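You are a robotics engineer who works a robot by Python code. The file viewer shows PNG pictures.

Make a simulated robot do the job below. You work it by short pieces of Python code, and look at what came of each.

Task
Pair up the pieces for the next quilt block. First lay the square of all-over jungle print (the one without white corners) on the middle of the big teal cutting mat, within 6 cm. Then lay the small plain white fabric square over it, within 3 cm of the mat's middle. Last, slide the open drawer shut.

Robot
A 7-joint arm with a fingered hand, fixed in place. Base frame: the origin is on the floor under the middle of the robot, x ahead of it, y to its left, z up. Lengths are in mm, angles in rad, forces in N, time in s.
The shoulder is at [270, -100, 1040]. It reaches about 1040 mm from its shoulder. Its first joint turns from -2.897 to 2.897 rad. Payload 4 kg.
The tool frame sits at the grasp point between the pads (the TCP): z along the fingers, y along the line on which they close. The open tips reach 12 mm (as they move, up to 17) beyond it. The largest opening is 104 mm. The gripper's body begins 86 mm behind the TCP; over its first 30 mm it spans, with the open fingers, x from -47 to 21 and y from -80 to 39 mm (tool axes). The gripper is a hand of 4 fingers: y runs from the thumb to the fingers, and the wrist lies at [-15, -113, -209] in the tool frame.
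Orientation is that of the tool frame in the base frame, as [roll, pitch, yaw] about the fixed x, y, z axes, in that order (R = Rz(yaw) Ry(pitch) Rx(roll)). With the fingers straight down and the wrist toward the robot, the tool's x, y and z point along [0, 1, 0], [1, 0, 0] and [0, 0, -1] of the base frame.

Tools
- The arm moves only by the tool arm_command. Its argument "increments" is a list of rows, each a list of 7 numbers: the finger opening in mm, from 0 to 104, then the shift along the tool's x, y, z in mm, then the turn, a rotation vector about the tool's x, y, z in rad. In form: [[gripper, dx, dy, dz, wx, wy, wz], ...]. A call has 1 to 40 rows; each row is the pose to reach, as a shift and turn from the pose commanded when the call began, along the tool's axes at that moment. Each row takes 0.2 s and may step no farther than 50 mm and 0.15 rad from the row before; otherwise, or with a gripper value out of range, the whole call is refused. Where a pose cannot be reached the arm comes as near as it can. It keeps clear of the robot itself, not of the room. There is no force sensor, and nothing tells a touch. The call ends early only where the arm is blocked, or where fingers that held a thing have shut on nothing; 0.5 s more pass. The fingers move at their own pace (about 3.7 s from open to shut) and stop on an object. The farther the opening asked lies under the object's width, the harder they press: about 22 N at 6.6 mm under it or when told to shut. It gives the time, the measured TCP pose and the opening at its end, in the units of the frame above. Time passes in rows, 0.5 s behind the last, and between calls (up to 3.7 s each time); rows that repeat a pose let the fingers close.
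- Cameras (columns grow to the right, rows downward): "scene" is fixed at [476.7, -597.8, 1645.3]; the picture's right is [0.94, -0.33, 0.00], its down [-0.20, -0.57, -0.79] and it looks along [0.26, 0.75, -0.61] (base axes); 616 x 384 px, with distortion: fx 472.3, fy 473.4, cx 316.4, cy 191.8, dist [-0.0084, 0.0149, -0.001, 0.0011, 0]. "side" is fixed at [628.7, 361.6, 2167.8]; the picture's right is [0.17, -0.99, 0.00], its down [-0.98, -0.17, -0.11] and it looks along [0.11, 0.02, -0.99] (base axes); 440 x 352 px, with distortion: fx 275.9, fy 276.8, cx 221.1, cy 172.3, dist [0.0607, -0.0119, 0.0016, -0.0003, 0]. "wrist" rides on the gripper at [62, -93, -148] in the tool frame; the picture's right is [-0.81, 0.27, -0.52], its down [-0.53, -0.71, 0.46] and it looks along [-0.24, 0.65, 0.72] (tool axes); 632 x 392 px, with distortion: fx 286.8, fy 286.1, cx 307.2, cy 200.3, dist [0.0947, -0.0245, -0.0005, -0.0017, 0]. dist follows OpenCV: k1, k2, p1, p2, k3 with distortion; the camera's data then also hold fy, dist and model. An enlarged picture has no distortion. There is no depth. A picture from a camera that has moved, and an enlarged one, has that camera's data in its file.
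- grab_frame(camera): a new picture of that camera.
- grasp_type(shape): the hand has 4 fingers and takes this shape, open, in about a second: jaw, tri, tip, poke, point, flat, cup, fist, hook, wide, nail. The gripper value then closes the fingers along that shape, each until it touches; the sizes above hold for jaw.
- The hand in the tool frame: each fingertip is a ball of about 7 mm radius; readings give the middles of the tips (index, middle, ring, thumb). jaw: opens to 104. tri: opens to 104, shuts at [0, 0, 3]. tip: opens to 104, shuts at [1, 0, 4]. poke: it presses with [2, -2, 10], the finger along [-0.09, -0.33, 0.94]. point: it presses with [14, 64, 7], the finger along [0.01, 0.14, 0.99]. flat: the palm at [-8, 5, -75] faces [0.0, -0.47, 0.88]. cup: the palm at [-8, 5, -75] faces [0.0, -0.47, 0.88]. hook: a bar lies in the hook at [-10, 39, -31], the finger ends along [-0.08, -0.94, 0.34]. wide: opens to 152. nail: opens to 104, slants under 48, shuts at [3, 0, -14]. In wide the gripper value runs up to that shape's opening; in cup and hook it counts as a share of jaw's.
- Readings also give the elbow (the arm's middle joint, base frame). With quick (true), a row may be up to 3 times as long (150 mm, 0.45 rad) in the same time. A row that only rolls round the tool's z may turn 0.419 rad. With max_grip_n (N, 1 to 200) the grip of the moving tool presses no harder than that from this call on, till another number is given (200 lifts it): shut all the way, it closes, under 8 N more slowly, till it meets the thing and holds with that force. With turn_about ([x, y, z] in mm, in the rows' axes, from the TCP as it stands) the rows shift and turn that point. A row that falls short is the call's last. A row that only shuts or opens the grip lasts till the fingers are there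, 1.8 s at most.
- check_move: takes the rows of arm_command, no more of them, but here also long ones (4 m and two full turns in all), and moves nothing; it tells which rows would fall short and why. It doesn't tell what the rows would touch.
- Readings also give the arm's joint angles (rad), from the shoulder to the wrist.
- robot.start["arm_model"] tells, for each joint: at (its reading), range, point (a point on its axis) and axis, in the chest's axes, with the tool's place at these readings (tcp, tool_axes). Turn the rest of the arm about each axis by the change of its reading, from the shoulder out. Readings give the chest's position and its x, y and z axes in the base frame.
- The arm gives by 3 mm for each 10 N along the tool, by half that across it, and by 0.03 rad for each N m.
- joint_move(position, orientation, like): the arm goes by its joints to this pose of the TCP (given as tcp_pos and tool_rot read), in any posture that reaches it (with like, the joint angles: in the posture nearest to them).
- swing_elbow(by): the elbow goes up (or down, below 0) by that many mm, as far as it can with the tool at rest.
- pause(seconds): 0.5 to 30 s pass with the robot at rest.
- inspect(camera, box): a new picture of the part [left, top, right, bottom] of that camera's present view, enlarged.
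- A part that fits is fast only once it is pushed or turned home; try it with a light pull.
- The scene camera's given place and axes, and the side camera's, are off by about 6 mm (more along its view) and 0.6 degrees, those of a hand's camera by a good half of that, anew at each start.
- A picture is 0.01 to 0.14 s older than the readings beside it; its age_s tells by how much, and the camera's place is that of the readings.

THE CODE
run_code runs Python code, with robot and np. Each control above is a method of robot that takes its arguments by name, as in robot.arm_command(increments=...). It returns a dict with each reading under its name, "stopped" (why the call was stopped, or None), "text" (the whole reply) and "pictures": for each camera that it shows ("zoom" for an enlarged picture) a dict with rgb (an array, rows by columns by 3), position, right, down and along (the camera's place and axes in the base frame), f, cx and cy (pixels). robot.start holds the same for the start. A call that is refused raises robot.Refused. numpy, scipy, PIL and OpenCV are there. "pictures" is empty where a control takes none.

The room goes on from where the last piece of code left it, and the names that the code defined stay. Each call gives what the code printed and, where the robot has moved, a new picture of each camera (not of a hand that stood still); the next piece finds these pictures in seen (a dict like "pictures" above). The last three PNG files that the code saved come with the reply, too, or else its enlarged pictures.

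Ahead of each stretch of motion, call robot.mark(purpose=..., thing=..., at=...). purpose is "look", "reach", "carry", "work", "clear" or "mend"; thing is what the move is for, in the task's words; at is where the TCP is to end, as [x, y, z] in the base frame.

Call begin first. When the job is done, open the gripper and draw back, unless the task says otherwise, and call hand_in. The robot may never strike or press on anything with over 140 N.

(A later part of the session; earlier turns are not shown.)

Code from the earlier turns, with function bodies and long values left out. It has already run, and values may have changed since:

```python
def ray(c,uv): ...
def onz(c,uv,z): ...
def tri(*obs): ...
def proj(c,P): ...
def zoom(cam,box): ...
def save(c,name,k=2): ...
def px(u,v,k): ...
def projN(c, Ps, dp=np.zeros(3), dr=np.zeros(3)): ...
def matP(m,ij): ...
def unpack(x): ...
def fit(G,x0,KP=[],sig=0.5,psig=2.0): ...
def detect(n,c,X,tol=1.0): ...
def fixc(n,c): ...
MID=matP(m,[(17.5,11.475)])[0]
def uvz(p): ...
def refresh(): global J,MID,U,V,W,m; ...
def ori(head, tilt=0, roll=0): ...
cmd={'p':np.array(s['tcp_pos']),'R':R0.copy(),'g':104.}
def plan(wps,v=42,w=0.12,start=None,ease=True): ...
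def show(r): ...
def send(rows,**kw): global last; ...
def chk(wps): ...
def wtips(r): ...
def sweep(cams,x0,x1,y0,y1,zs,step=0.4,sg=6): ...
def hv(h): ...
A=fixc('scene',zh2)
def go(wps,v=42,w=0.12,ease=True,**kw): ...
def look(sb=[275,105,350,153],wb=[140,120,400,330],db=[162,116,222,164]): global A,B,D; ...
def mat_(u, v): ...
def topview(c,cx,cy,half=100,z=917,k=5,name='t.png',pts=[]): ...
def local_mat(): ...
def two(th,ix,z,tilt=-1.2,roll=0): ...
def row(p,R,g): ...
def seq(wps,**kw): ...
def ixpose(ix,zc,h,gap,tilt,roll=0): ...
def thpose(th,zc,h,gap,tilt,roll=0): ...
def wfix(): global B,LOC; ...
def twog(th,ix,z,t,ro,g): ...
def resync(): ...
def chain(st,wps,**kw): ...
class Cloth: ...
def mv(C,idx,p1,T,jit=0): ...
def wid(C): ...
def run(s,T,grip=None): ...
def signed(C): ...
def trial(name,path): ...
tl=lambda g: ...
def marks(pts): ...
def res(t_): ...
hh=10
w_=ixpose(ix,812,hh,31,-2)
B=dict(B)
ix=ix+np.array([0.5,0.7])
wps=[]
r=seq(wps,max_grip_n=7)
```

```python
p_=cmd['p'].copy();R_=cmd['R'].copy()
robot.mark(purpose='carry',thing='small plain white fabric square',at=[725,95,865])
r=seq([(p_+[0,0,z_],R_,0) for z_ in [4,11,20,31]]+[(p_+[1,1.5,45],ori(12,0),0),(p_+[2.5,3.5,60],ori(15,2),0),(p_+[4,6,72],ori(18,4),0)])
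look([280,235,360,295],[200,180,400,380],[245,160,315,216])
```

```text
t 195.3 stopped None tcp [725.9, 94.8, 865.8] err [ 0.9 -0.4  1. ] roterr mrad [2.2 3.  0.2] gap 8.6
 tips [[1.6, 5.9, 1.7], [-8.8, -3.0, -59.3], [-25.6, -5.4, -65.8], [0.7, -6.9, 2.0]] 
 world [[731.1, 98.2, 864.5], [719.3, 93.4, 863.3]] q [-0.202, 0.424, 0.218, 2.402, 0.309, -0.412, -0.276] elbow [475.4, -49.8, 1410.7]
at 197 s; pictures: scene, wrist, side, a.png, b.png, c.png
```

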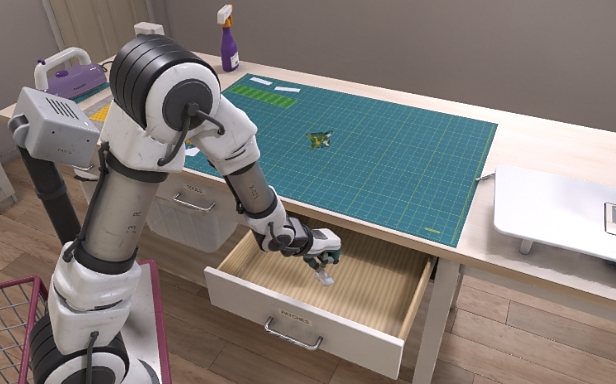

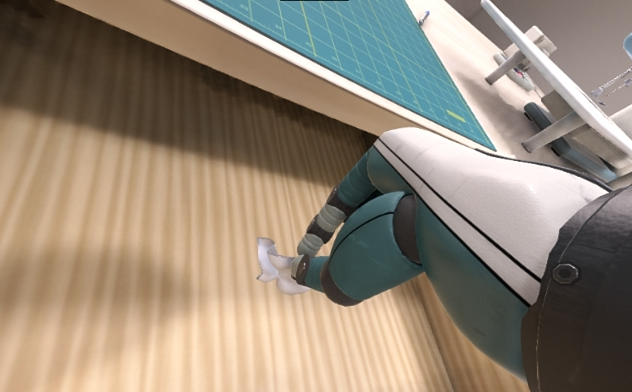

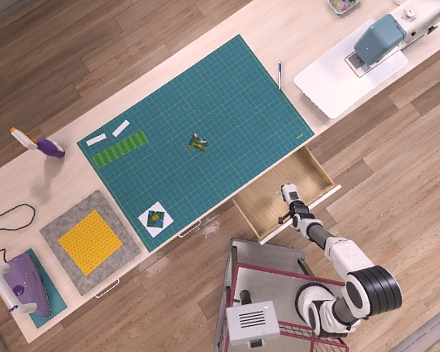

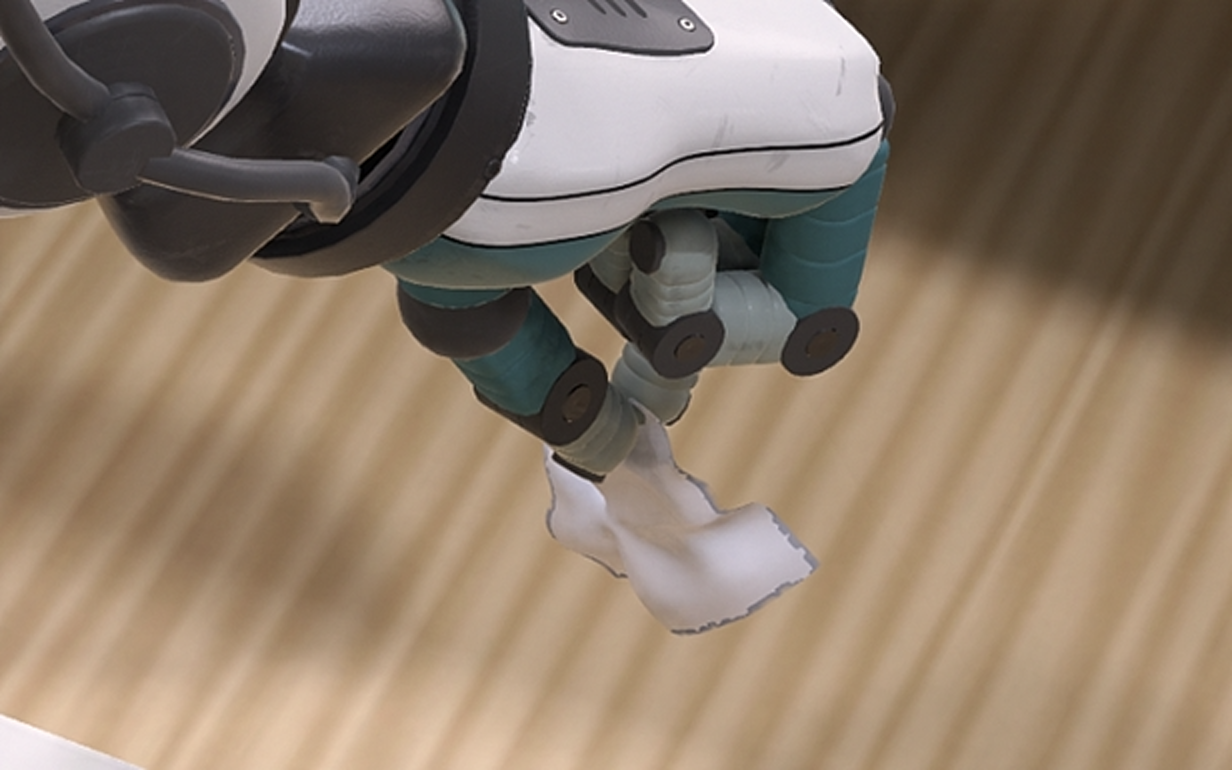

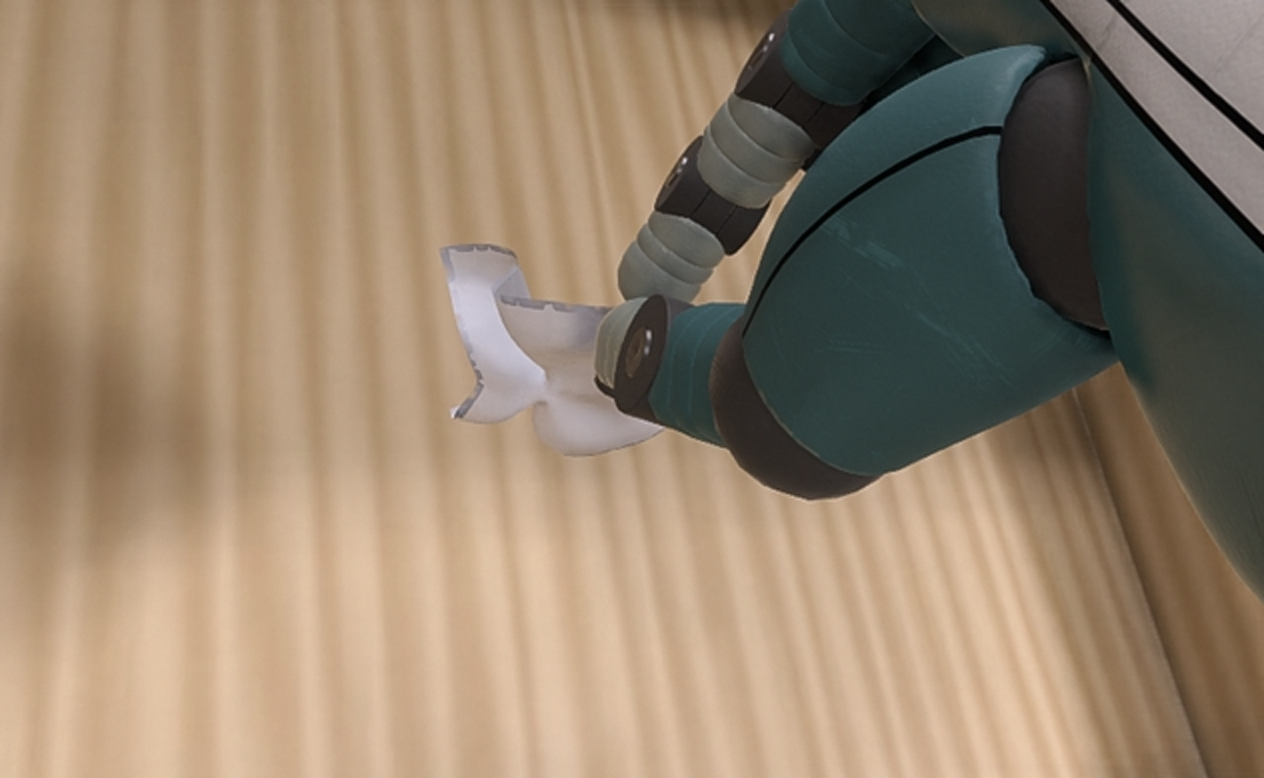

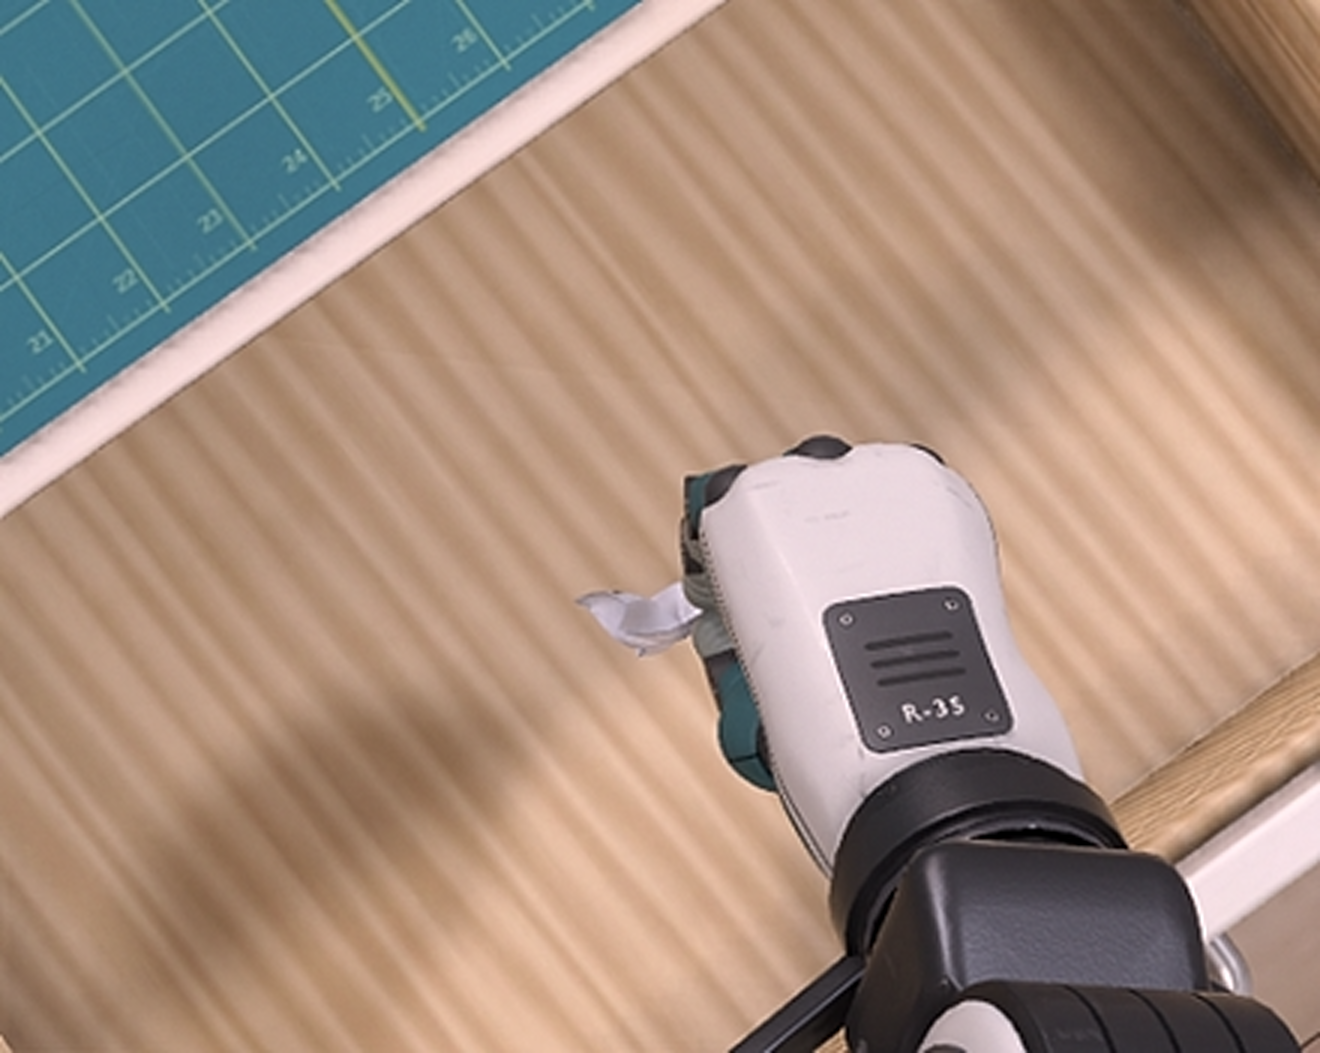

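```python
robot.mark(purpose='carry',thing='small plain white fabric square',at=[894,530,982])
r=go([(np.array([735,112,955.]),ori(22,12),0),(np.array([772,205,1008.]),ori(24,20),0),(np.array([860,440,1005.]),ori(22,27),0),(np.array([894,530,982.]),ori(20,28),0)],v=40)
look([284,106,349,154],[200,170,400,370],[170,116,230,164])
```

```text
t 201.5 stopped None tcp [894.7, 531.6, 983.1] err [0.7 1.6 1.1] roterr mrad [ 3.1  1.1 -4.1] gap 8.7
 tips [[1.6, 5.9, 1.7], [-8.8, -3.0, -59.3], [-25.6, -5.4, -65.8], [0.7, -6.9, 2.0]] 
 world [[899.8, 535.2, 984.3], [889.6, 530.5, 978.1]] q [-0.871, 0.906, 0.04, 1.189, 1.499, -0.504, -1.272] elbow [499.0, 174.5, 1270.6]
at 202 s; pictures: scene, wrist, side, a.png, b.png, c.png
```

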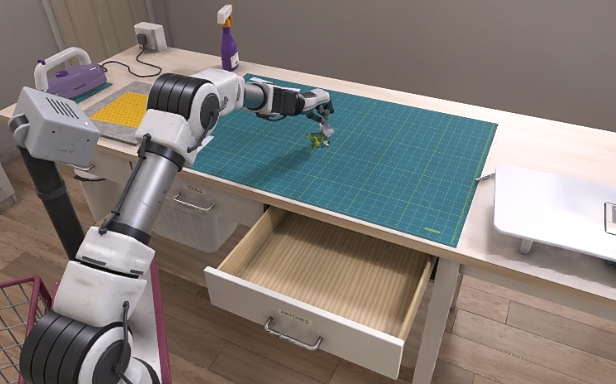

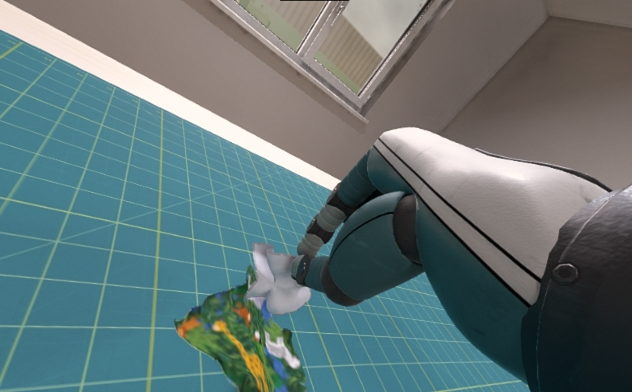

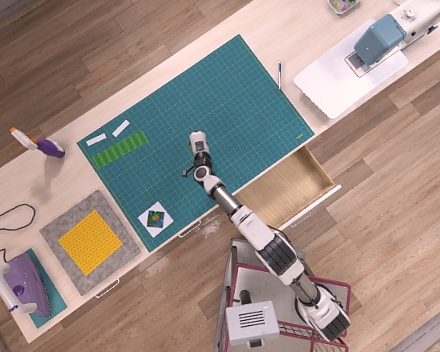

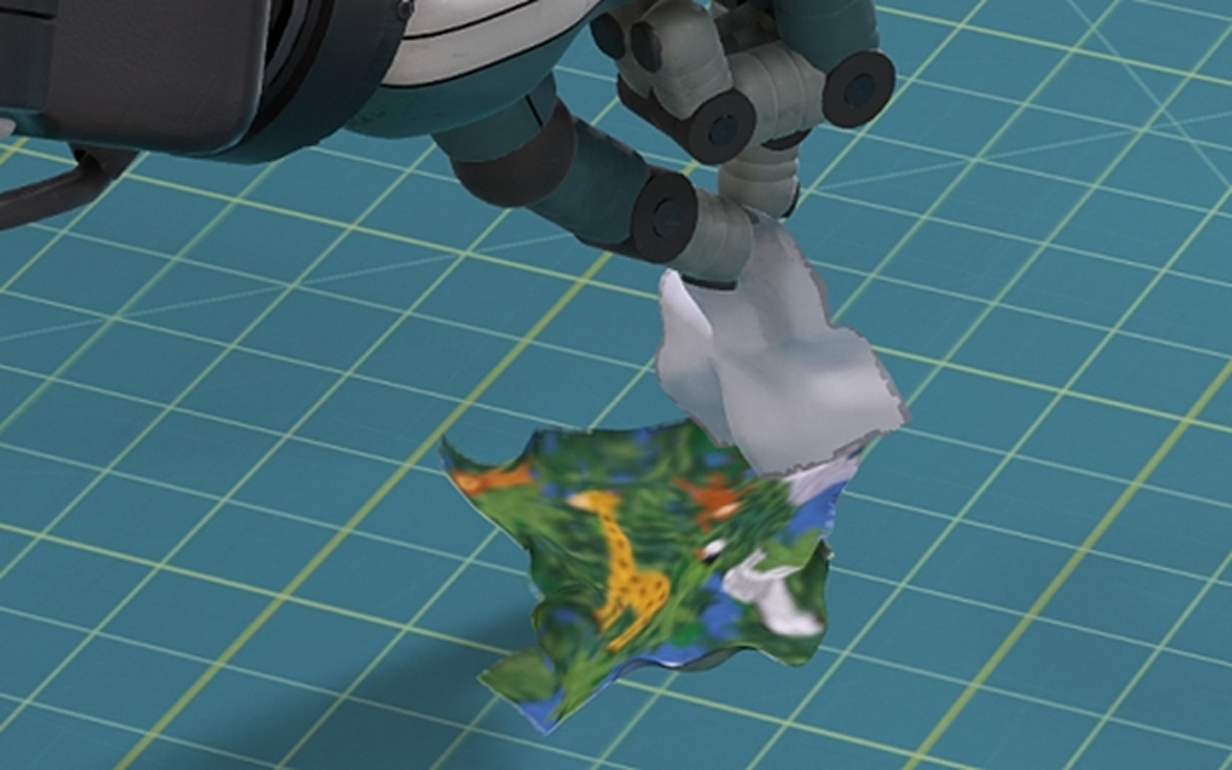

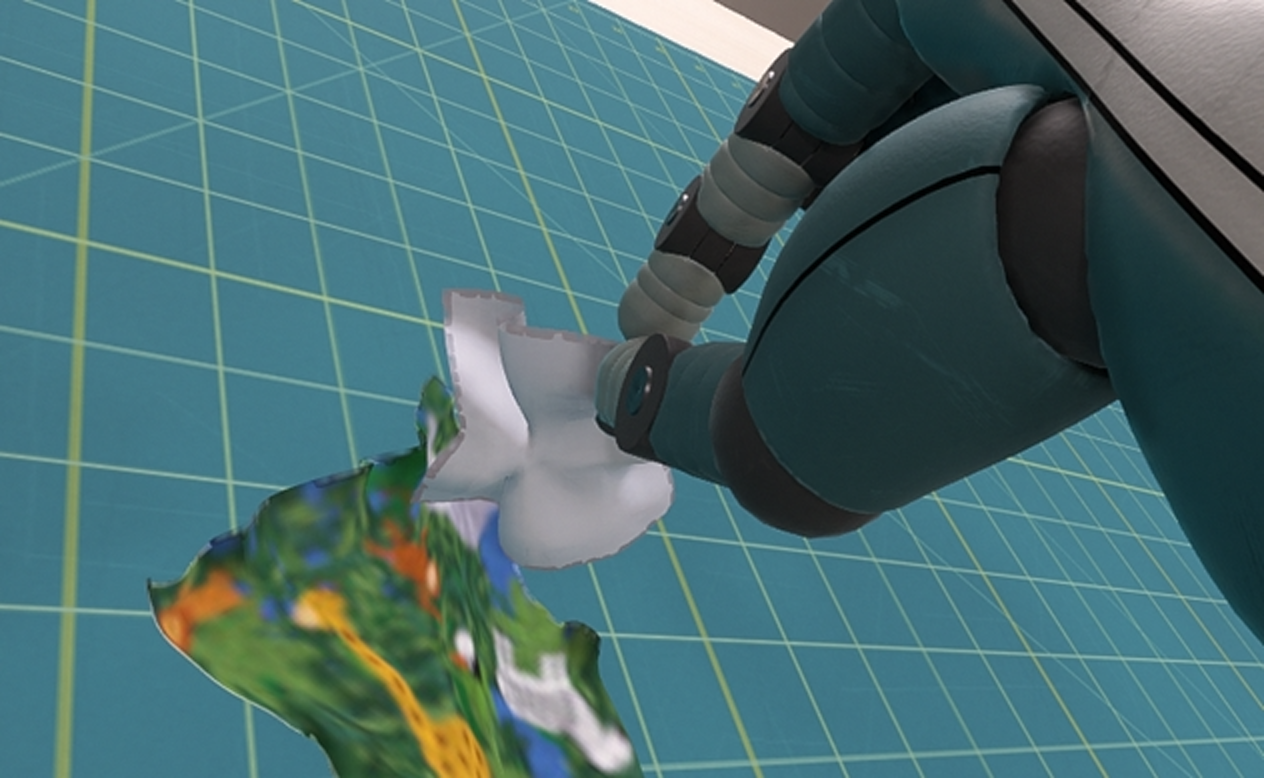

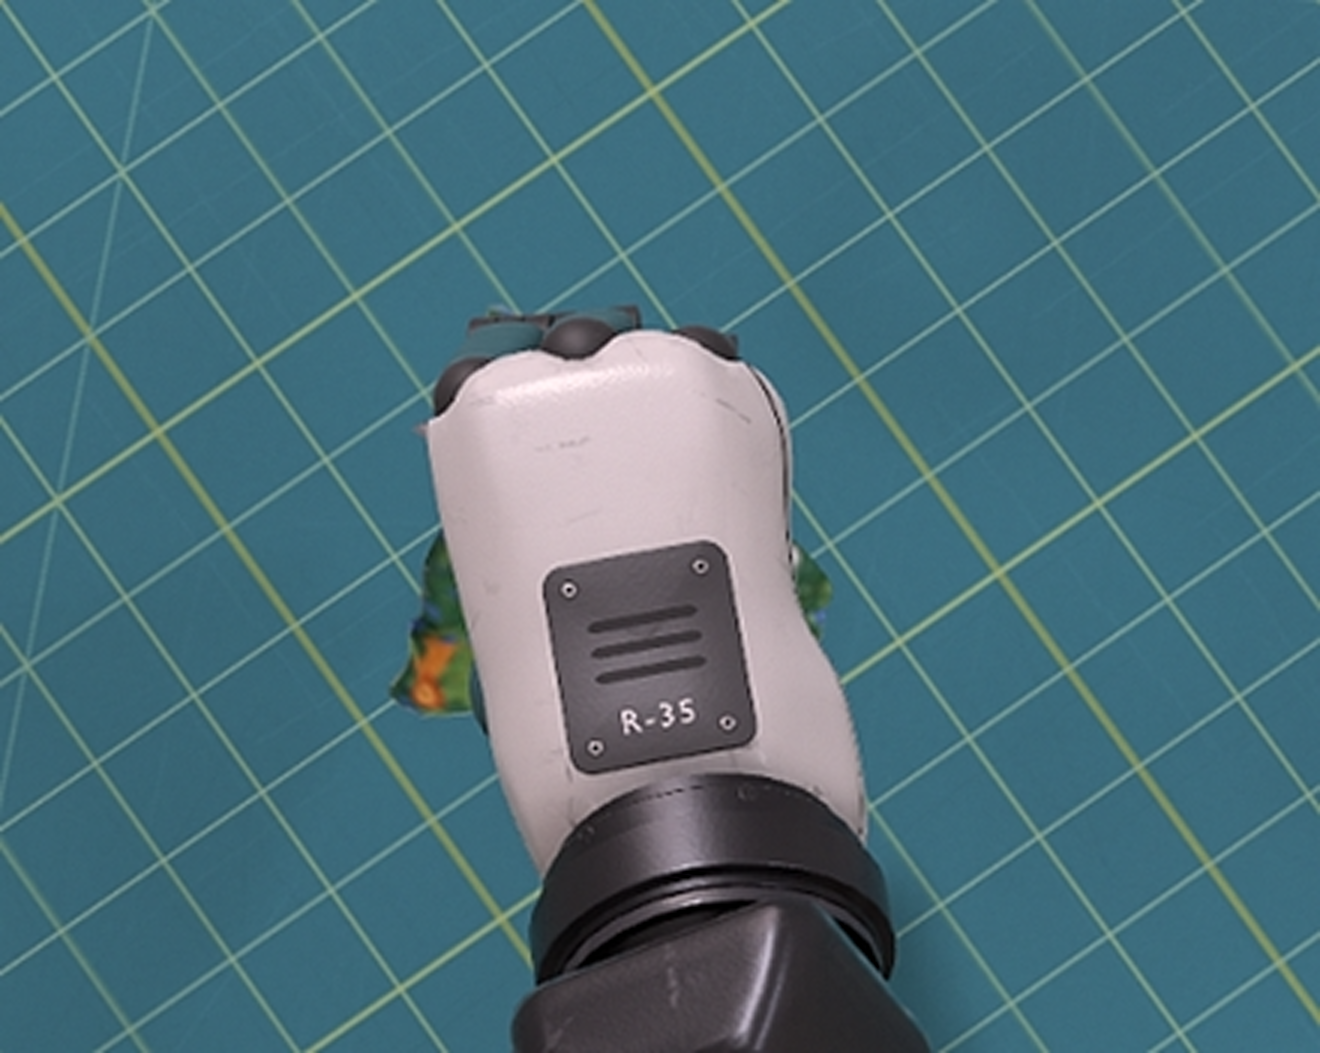

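```python
try: wfix()
except Exception as e: print(e)
for nm,pa,pb in [('hub',(717,360),(527,465)),('w2',(728,445),(420,502)),('low',(765,476),(550,568)),('lc',(668,270),(503,323)),('edge',(658,360),(458,430))]:
    print(nm,tri((A,px(*pa,2)),(B,px(*pb,2))))
print('w1',tri((D,px(413,430,3)),(B,px(444,290,2))))
for t_ in [20,25,28]:
    R_=ori(20,t_);print(t_,[round(float((R_@np.array(q_))[2]),1) for q_ in [(-15,-113,-209),(62,-93,-148),(0,-80,-86),(0,-80,-116)]])
```

```text
mat as the wrist sees it, offset [ 0.3  1.3 -0.9]
hub (array([893.3, 532.8, 949.3]), [0.4, 0.4])
w2 (array([899. , 542.9, 923.9]), [0.0, 0.0])
low (array([897.3, 517.6, 932.7]), [0.8, 0.8])
lc (array([891.4, 549.9, 963.6]), [4.4, 4.4])
edge (array([887.3, 544.7, 946.6]), [3.0, 3.0])
w1 (array([897. , 562.7, 962.2]), [0.2, 0.2])
20 [157.7, 107.3, 53.5, 81.6]
25 [141.7, 94.8, 44.1, 71.3]
28 [131.5, 87.0, 38.4, 64.9]
at 202 s; pictures: none, as the robot has not moved
```

```python
pts=[(900,532,980,28),(903,533,977,28),(898,531,974.5,28),(891,528.5,971.5,28),(883.5,526,967,28),(876,523,961,27),(869.5,520.5,953.5,25),(864,518.5,945.5,23),(861,517.5,939,21),(860,517,936.5,20)]
robot.mark(purpose='carry',thing='small plain white fabric square',at=[860,517,936.5])
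r=seq([(np.array(q_[:3],float),ori(20,q_[3]),0) for q_ in pts])
look([284,112,349,160],[200,170,400,370],[170,116,230,164])
```

```text
t 204.0 stopped None tcp [859.1, 516.7, 936.8] err [-0.9 -0.3  0.3] roterr mrad [ 0.5 -0.2 -2.4] gap 8.7
 tips [[1.6, 5.9, 1.7], [-8.8, -3.0, -59.3], [-25.6, -5.4, -65.8], [0.7, -6.9, 2.0]] 
 world [[864.3, 520.3, 937.2], [853.4, 515.4, 932.6]] q [-0.85, 0.892, 0.094, 1.281, 1.607, -0.504, -1.354] elbow [501.1, 170.8, 1275.4]
at 204 s; pictures: scene, wrist, side, a.png, b.png, c.png
```

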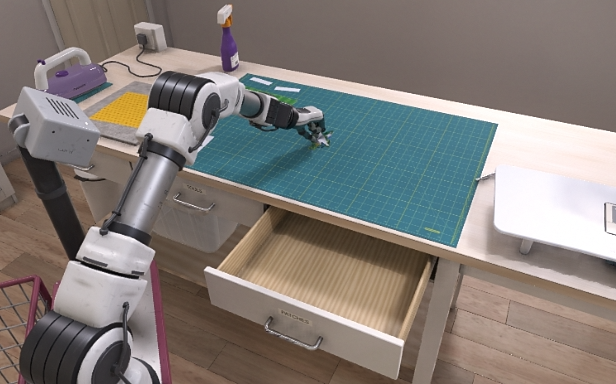

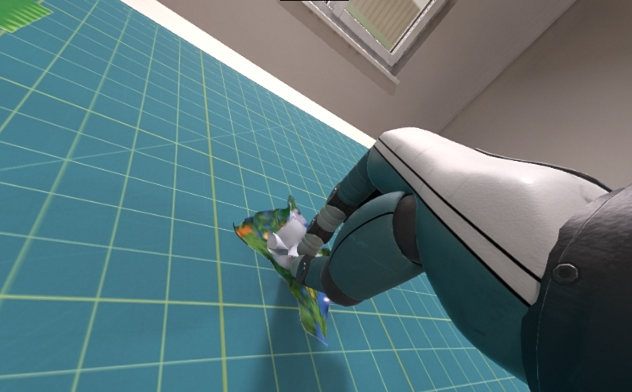

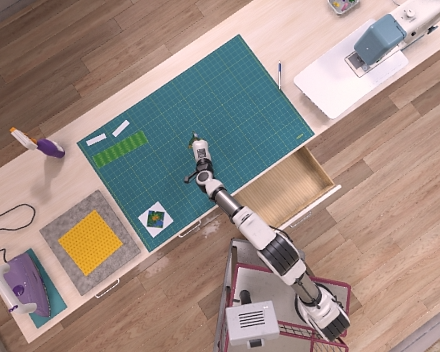

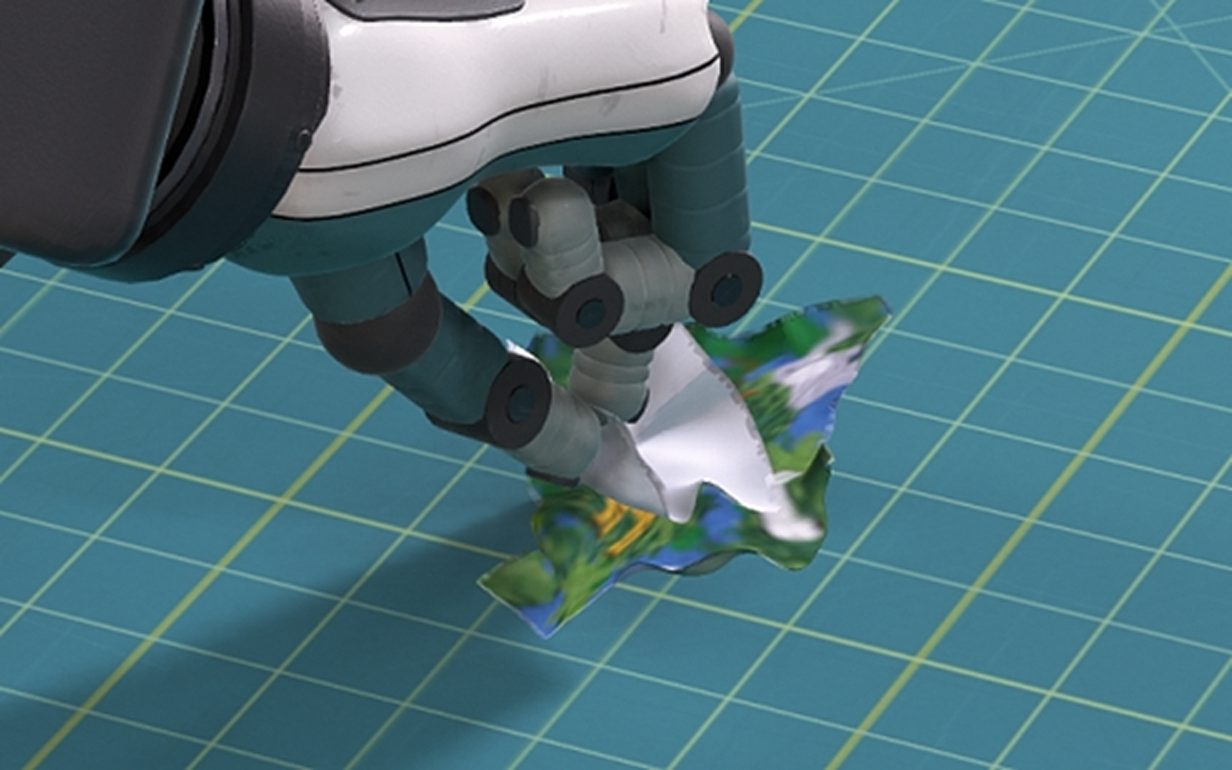

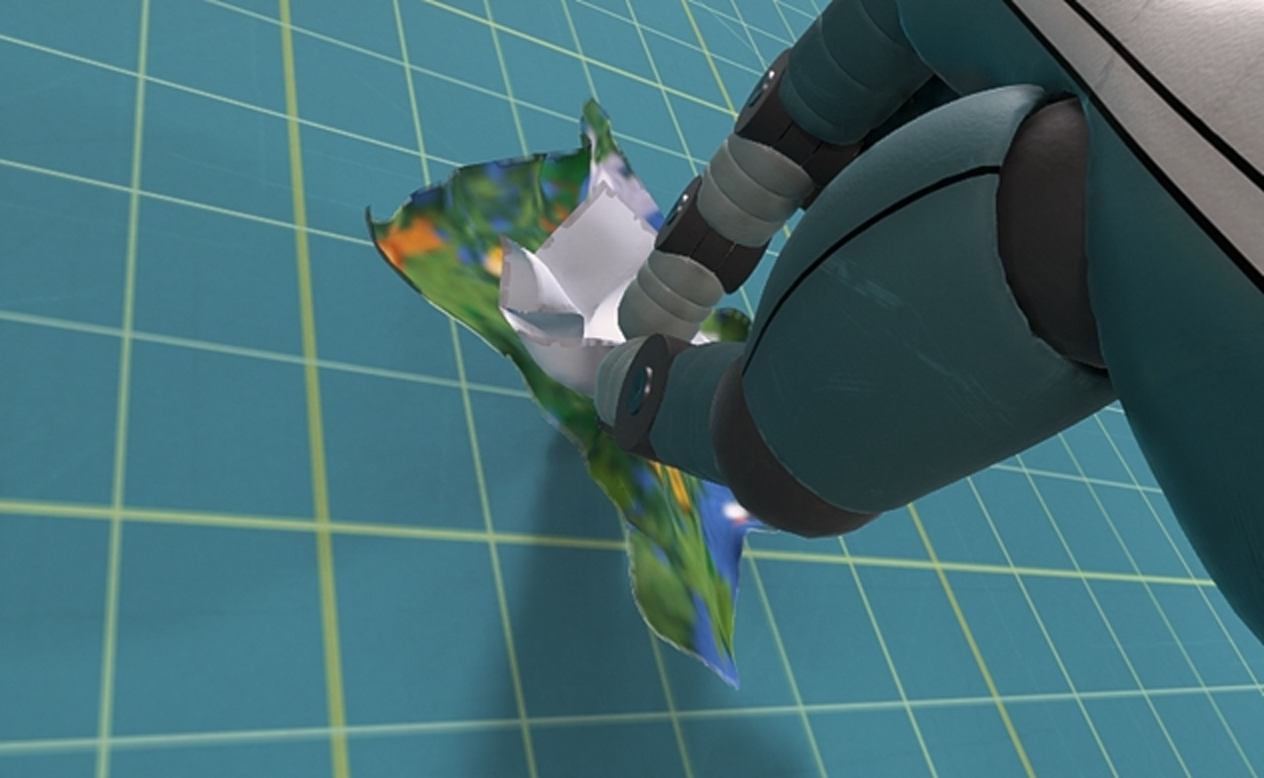

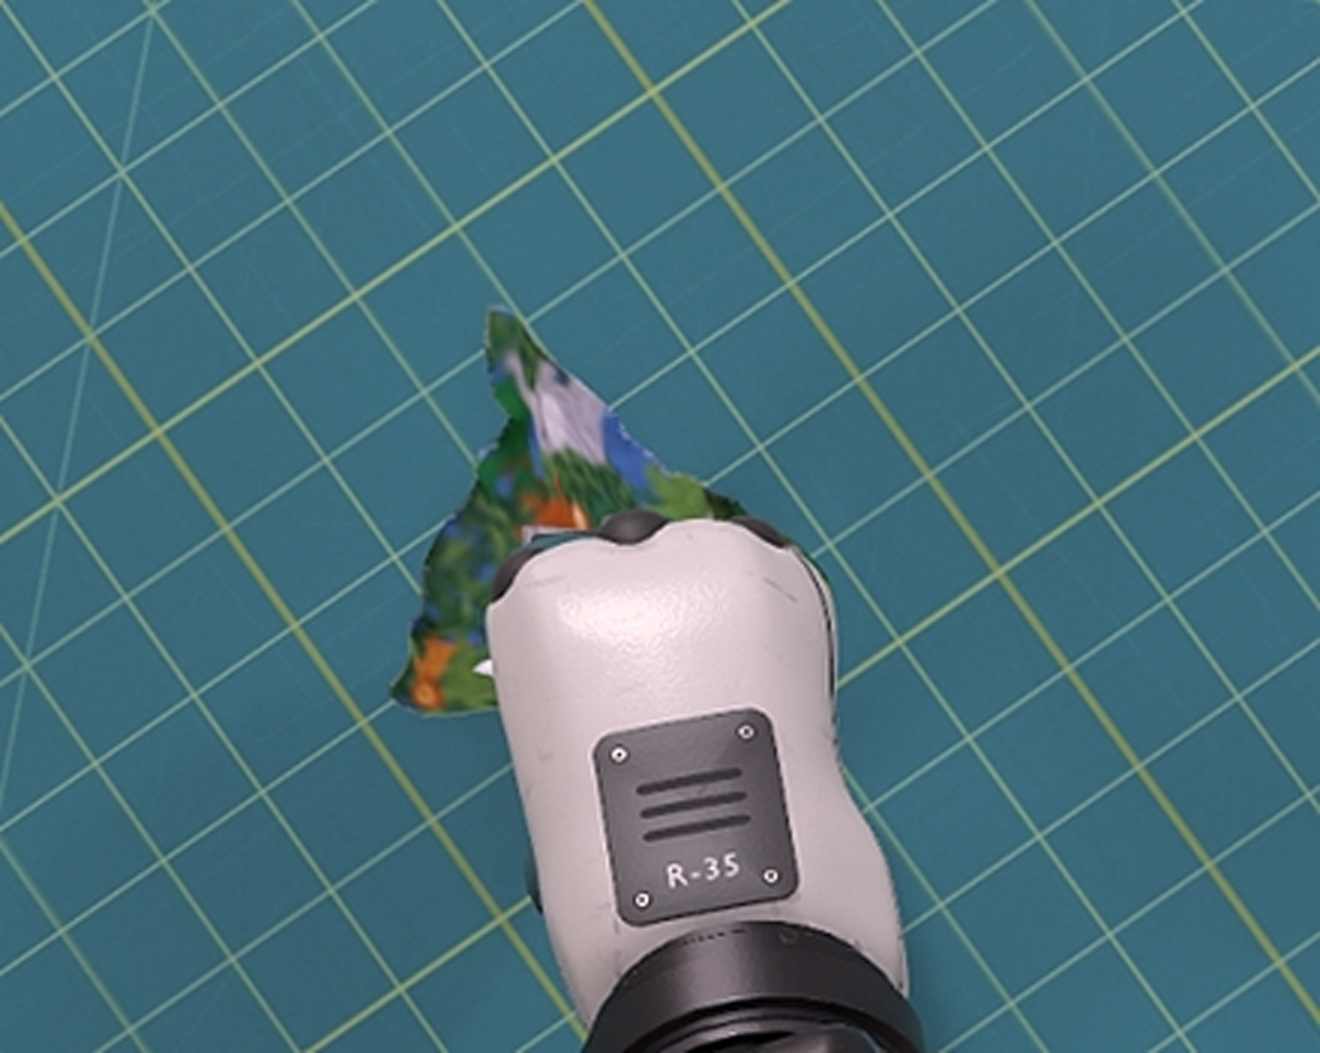

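```python
try: wfix()
except Exception as e: print(e)
print('w2',tri((D,px(522,528,3)),(B,px(604,183,2))),tri((A,px(680,322,2)),(B,px(604,183,2))))
print('w1',tri((D,px(472,668,3)),(B,px(502,236,2))))
for z_ in [920,924,928]: print(z_,'hub',onz(B,px(585,320,2),z_),onz(A,px(630,443,2),z_),'w3',onz(A,px(780,508,2),z_))
marks([np.r_[MID[:2],918],np.array([881,523,918.])])
```

```text
mat as the wrist sees it, offset [ 0.2  0.2 -0.8]
w2 (array([886.5, 540.9, 935.2]), [0.0, 0.0]) (array([888.9, 541. , 933.4]), [0.3, 0.3])
w1 (array([856.1, 545.8, 933.6]), [0.3, 0.3])
920 hub [872.9 526.5 920. ] [872.8 524.1 920. ] w3 [890.8 493.6 920. ]
924 hub [867.6 526.6 924. ] [870.6 518.  924. ] w3 [888.5 487.6 924. ]
928 hub [862.3 526.6 928. ] [868.5 511.9 928. ] w3 [886.3 481.7 928. ]
at 204 s; pictures: a.png, b.png
```

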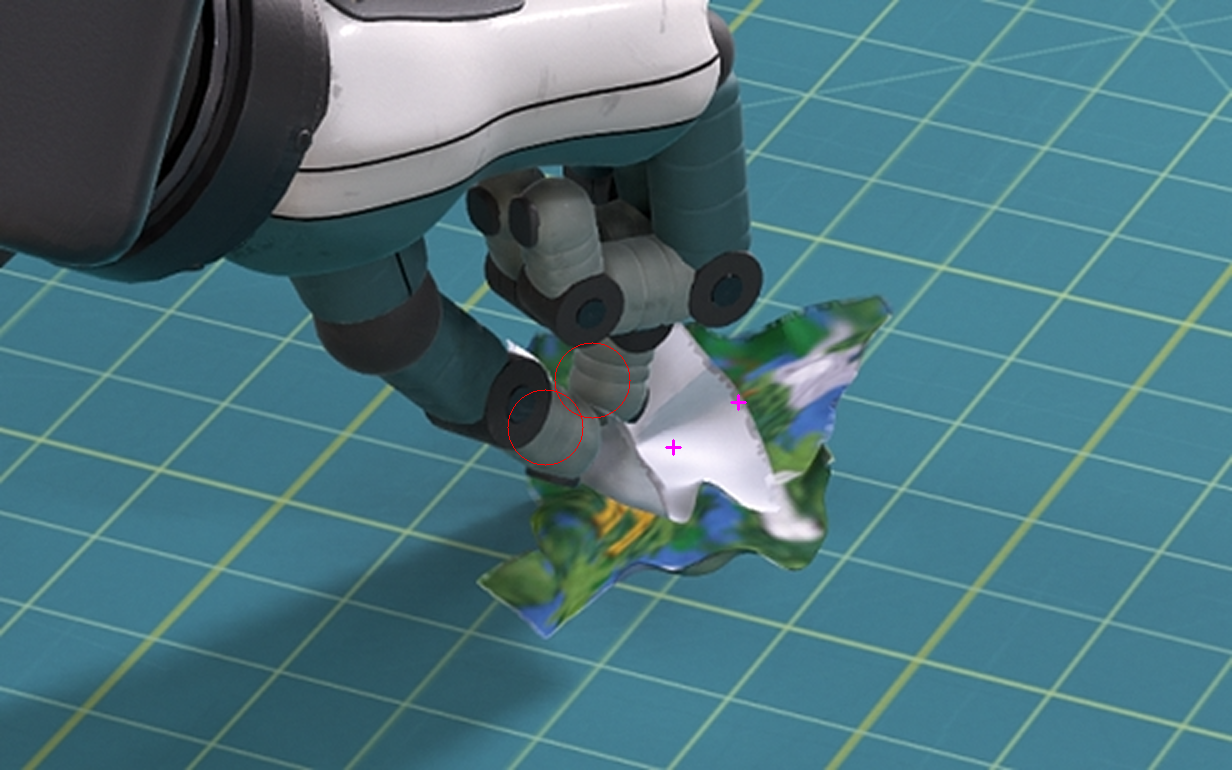

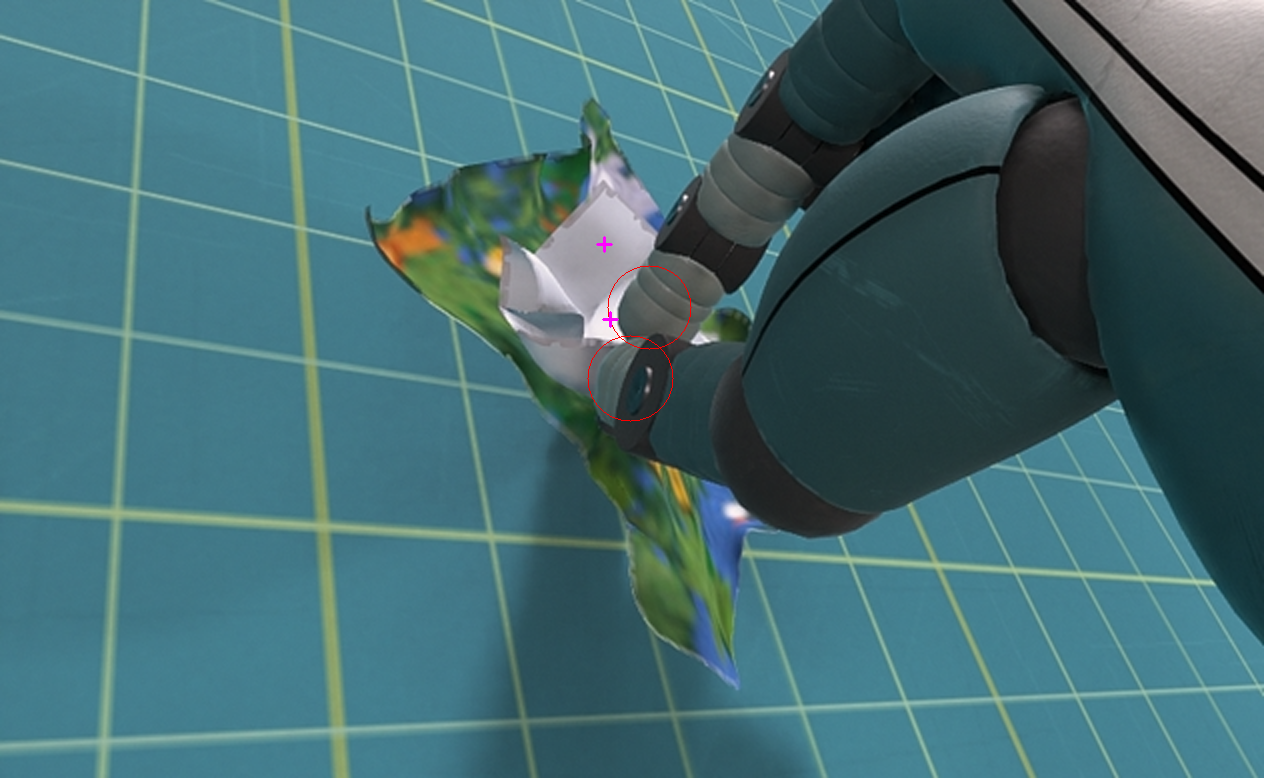

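```python
robot.mark(purpose='carry',thing='small plain white fabric square',at=[876,525,937])
r=seq([(np.array(q_[:3],float),ori(20,q_[3]),0) for q_ in [(864,519,938.5,20),(870,522,939,20),(875,524.5,938,19),(876,525,936.5,18)]])
robot.mark(purpose='clear',thing='small plain white fabric square',at=[876,525,966])
r=seq([(np.array(q_[:3],float),ori(q_[5],q_[3]),q_[4]) for q_ in [(875.5,524.8,936.5,17,12,20),(874.5,524.5,937,15,17,20),(873.5,524,938,13,22,20),(872.5,523.7,942,11,26,20),(873,524,951,8,26,22),(875,524.5,960,4,26,26),(876,525,966,0,26,30)]])
look([294,118,349,159],[200,170,400,370],[170,116,230,164])
```

```text
t 205.3 stopped None tcp [877.4, 524.1, 936.6] err [ 1.4 -0.9  0.1] roterr mrad [ 2.6  0.  -0.1] gap 8.7
 tips [[1.6, 5.9, 1.7], [-8.8, -3.0, -59.3], [-25.6, -5.4, -65.8], [0.7, -6.9, 2.0]] 
 world [[882.6, 527.7, 936.8], [871.6, 522.7, 932.6]] q [-0.799, 0.941, 0.168, 1.169, 1.74, -0.532, -1.548] elbow [518.7, 168.4, 1259.5]
t 207.2 stopped None tcp [876.6, 523.6, 966.8] err [ 0.6 -1.4  0.8] roterr mrad [ 3.6 -1.  -2.6] gap 26.4
 tips [[-0.2, 20.3, 3.5], [-9.0, -3.9, -47.0], [-25.0, -7.0, -54.5], [0.0, -20.0, 3.1]] 
 world [[894.2, 533.6, 963.2], [859.3, 513.5, 963.8]] q [-0.604, 1.073, 0.618, 0.803, 2.19, -0.852, -2.438] elbow [577.1, 138.3, 1213.9]
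at 207 s; pictures: scene, wrist, side, a.png, b.png, c.png
```

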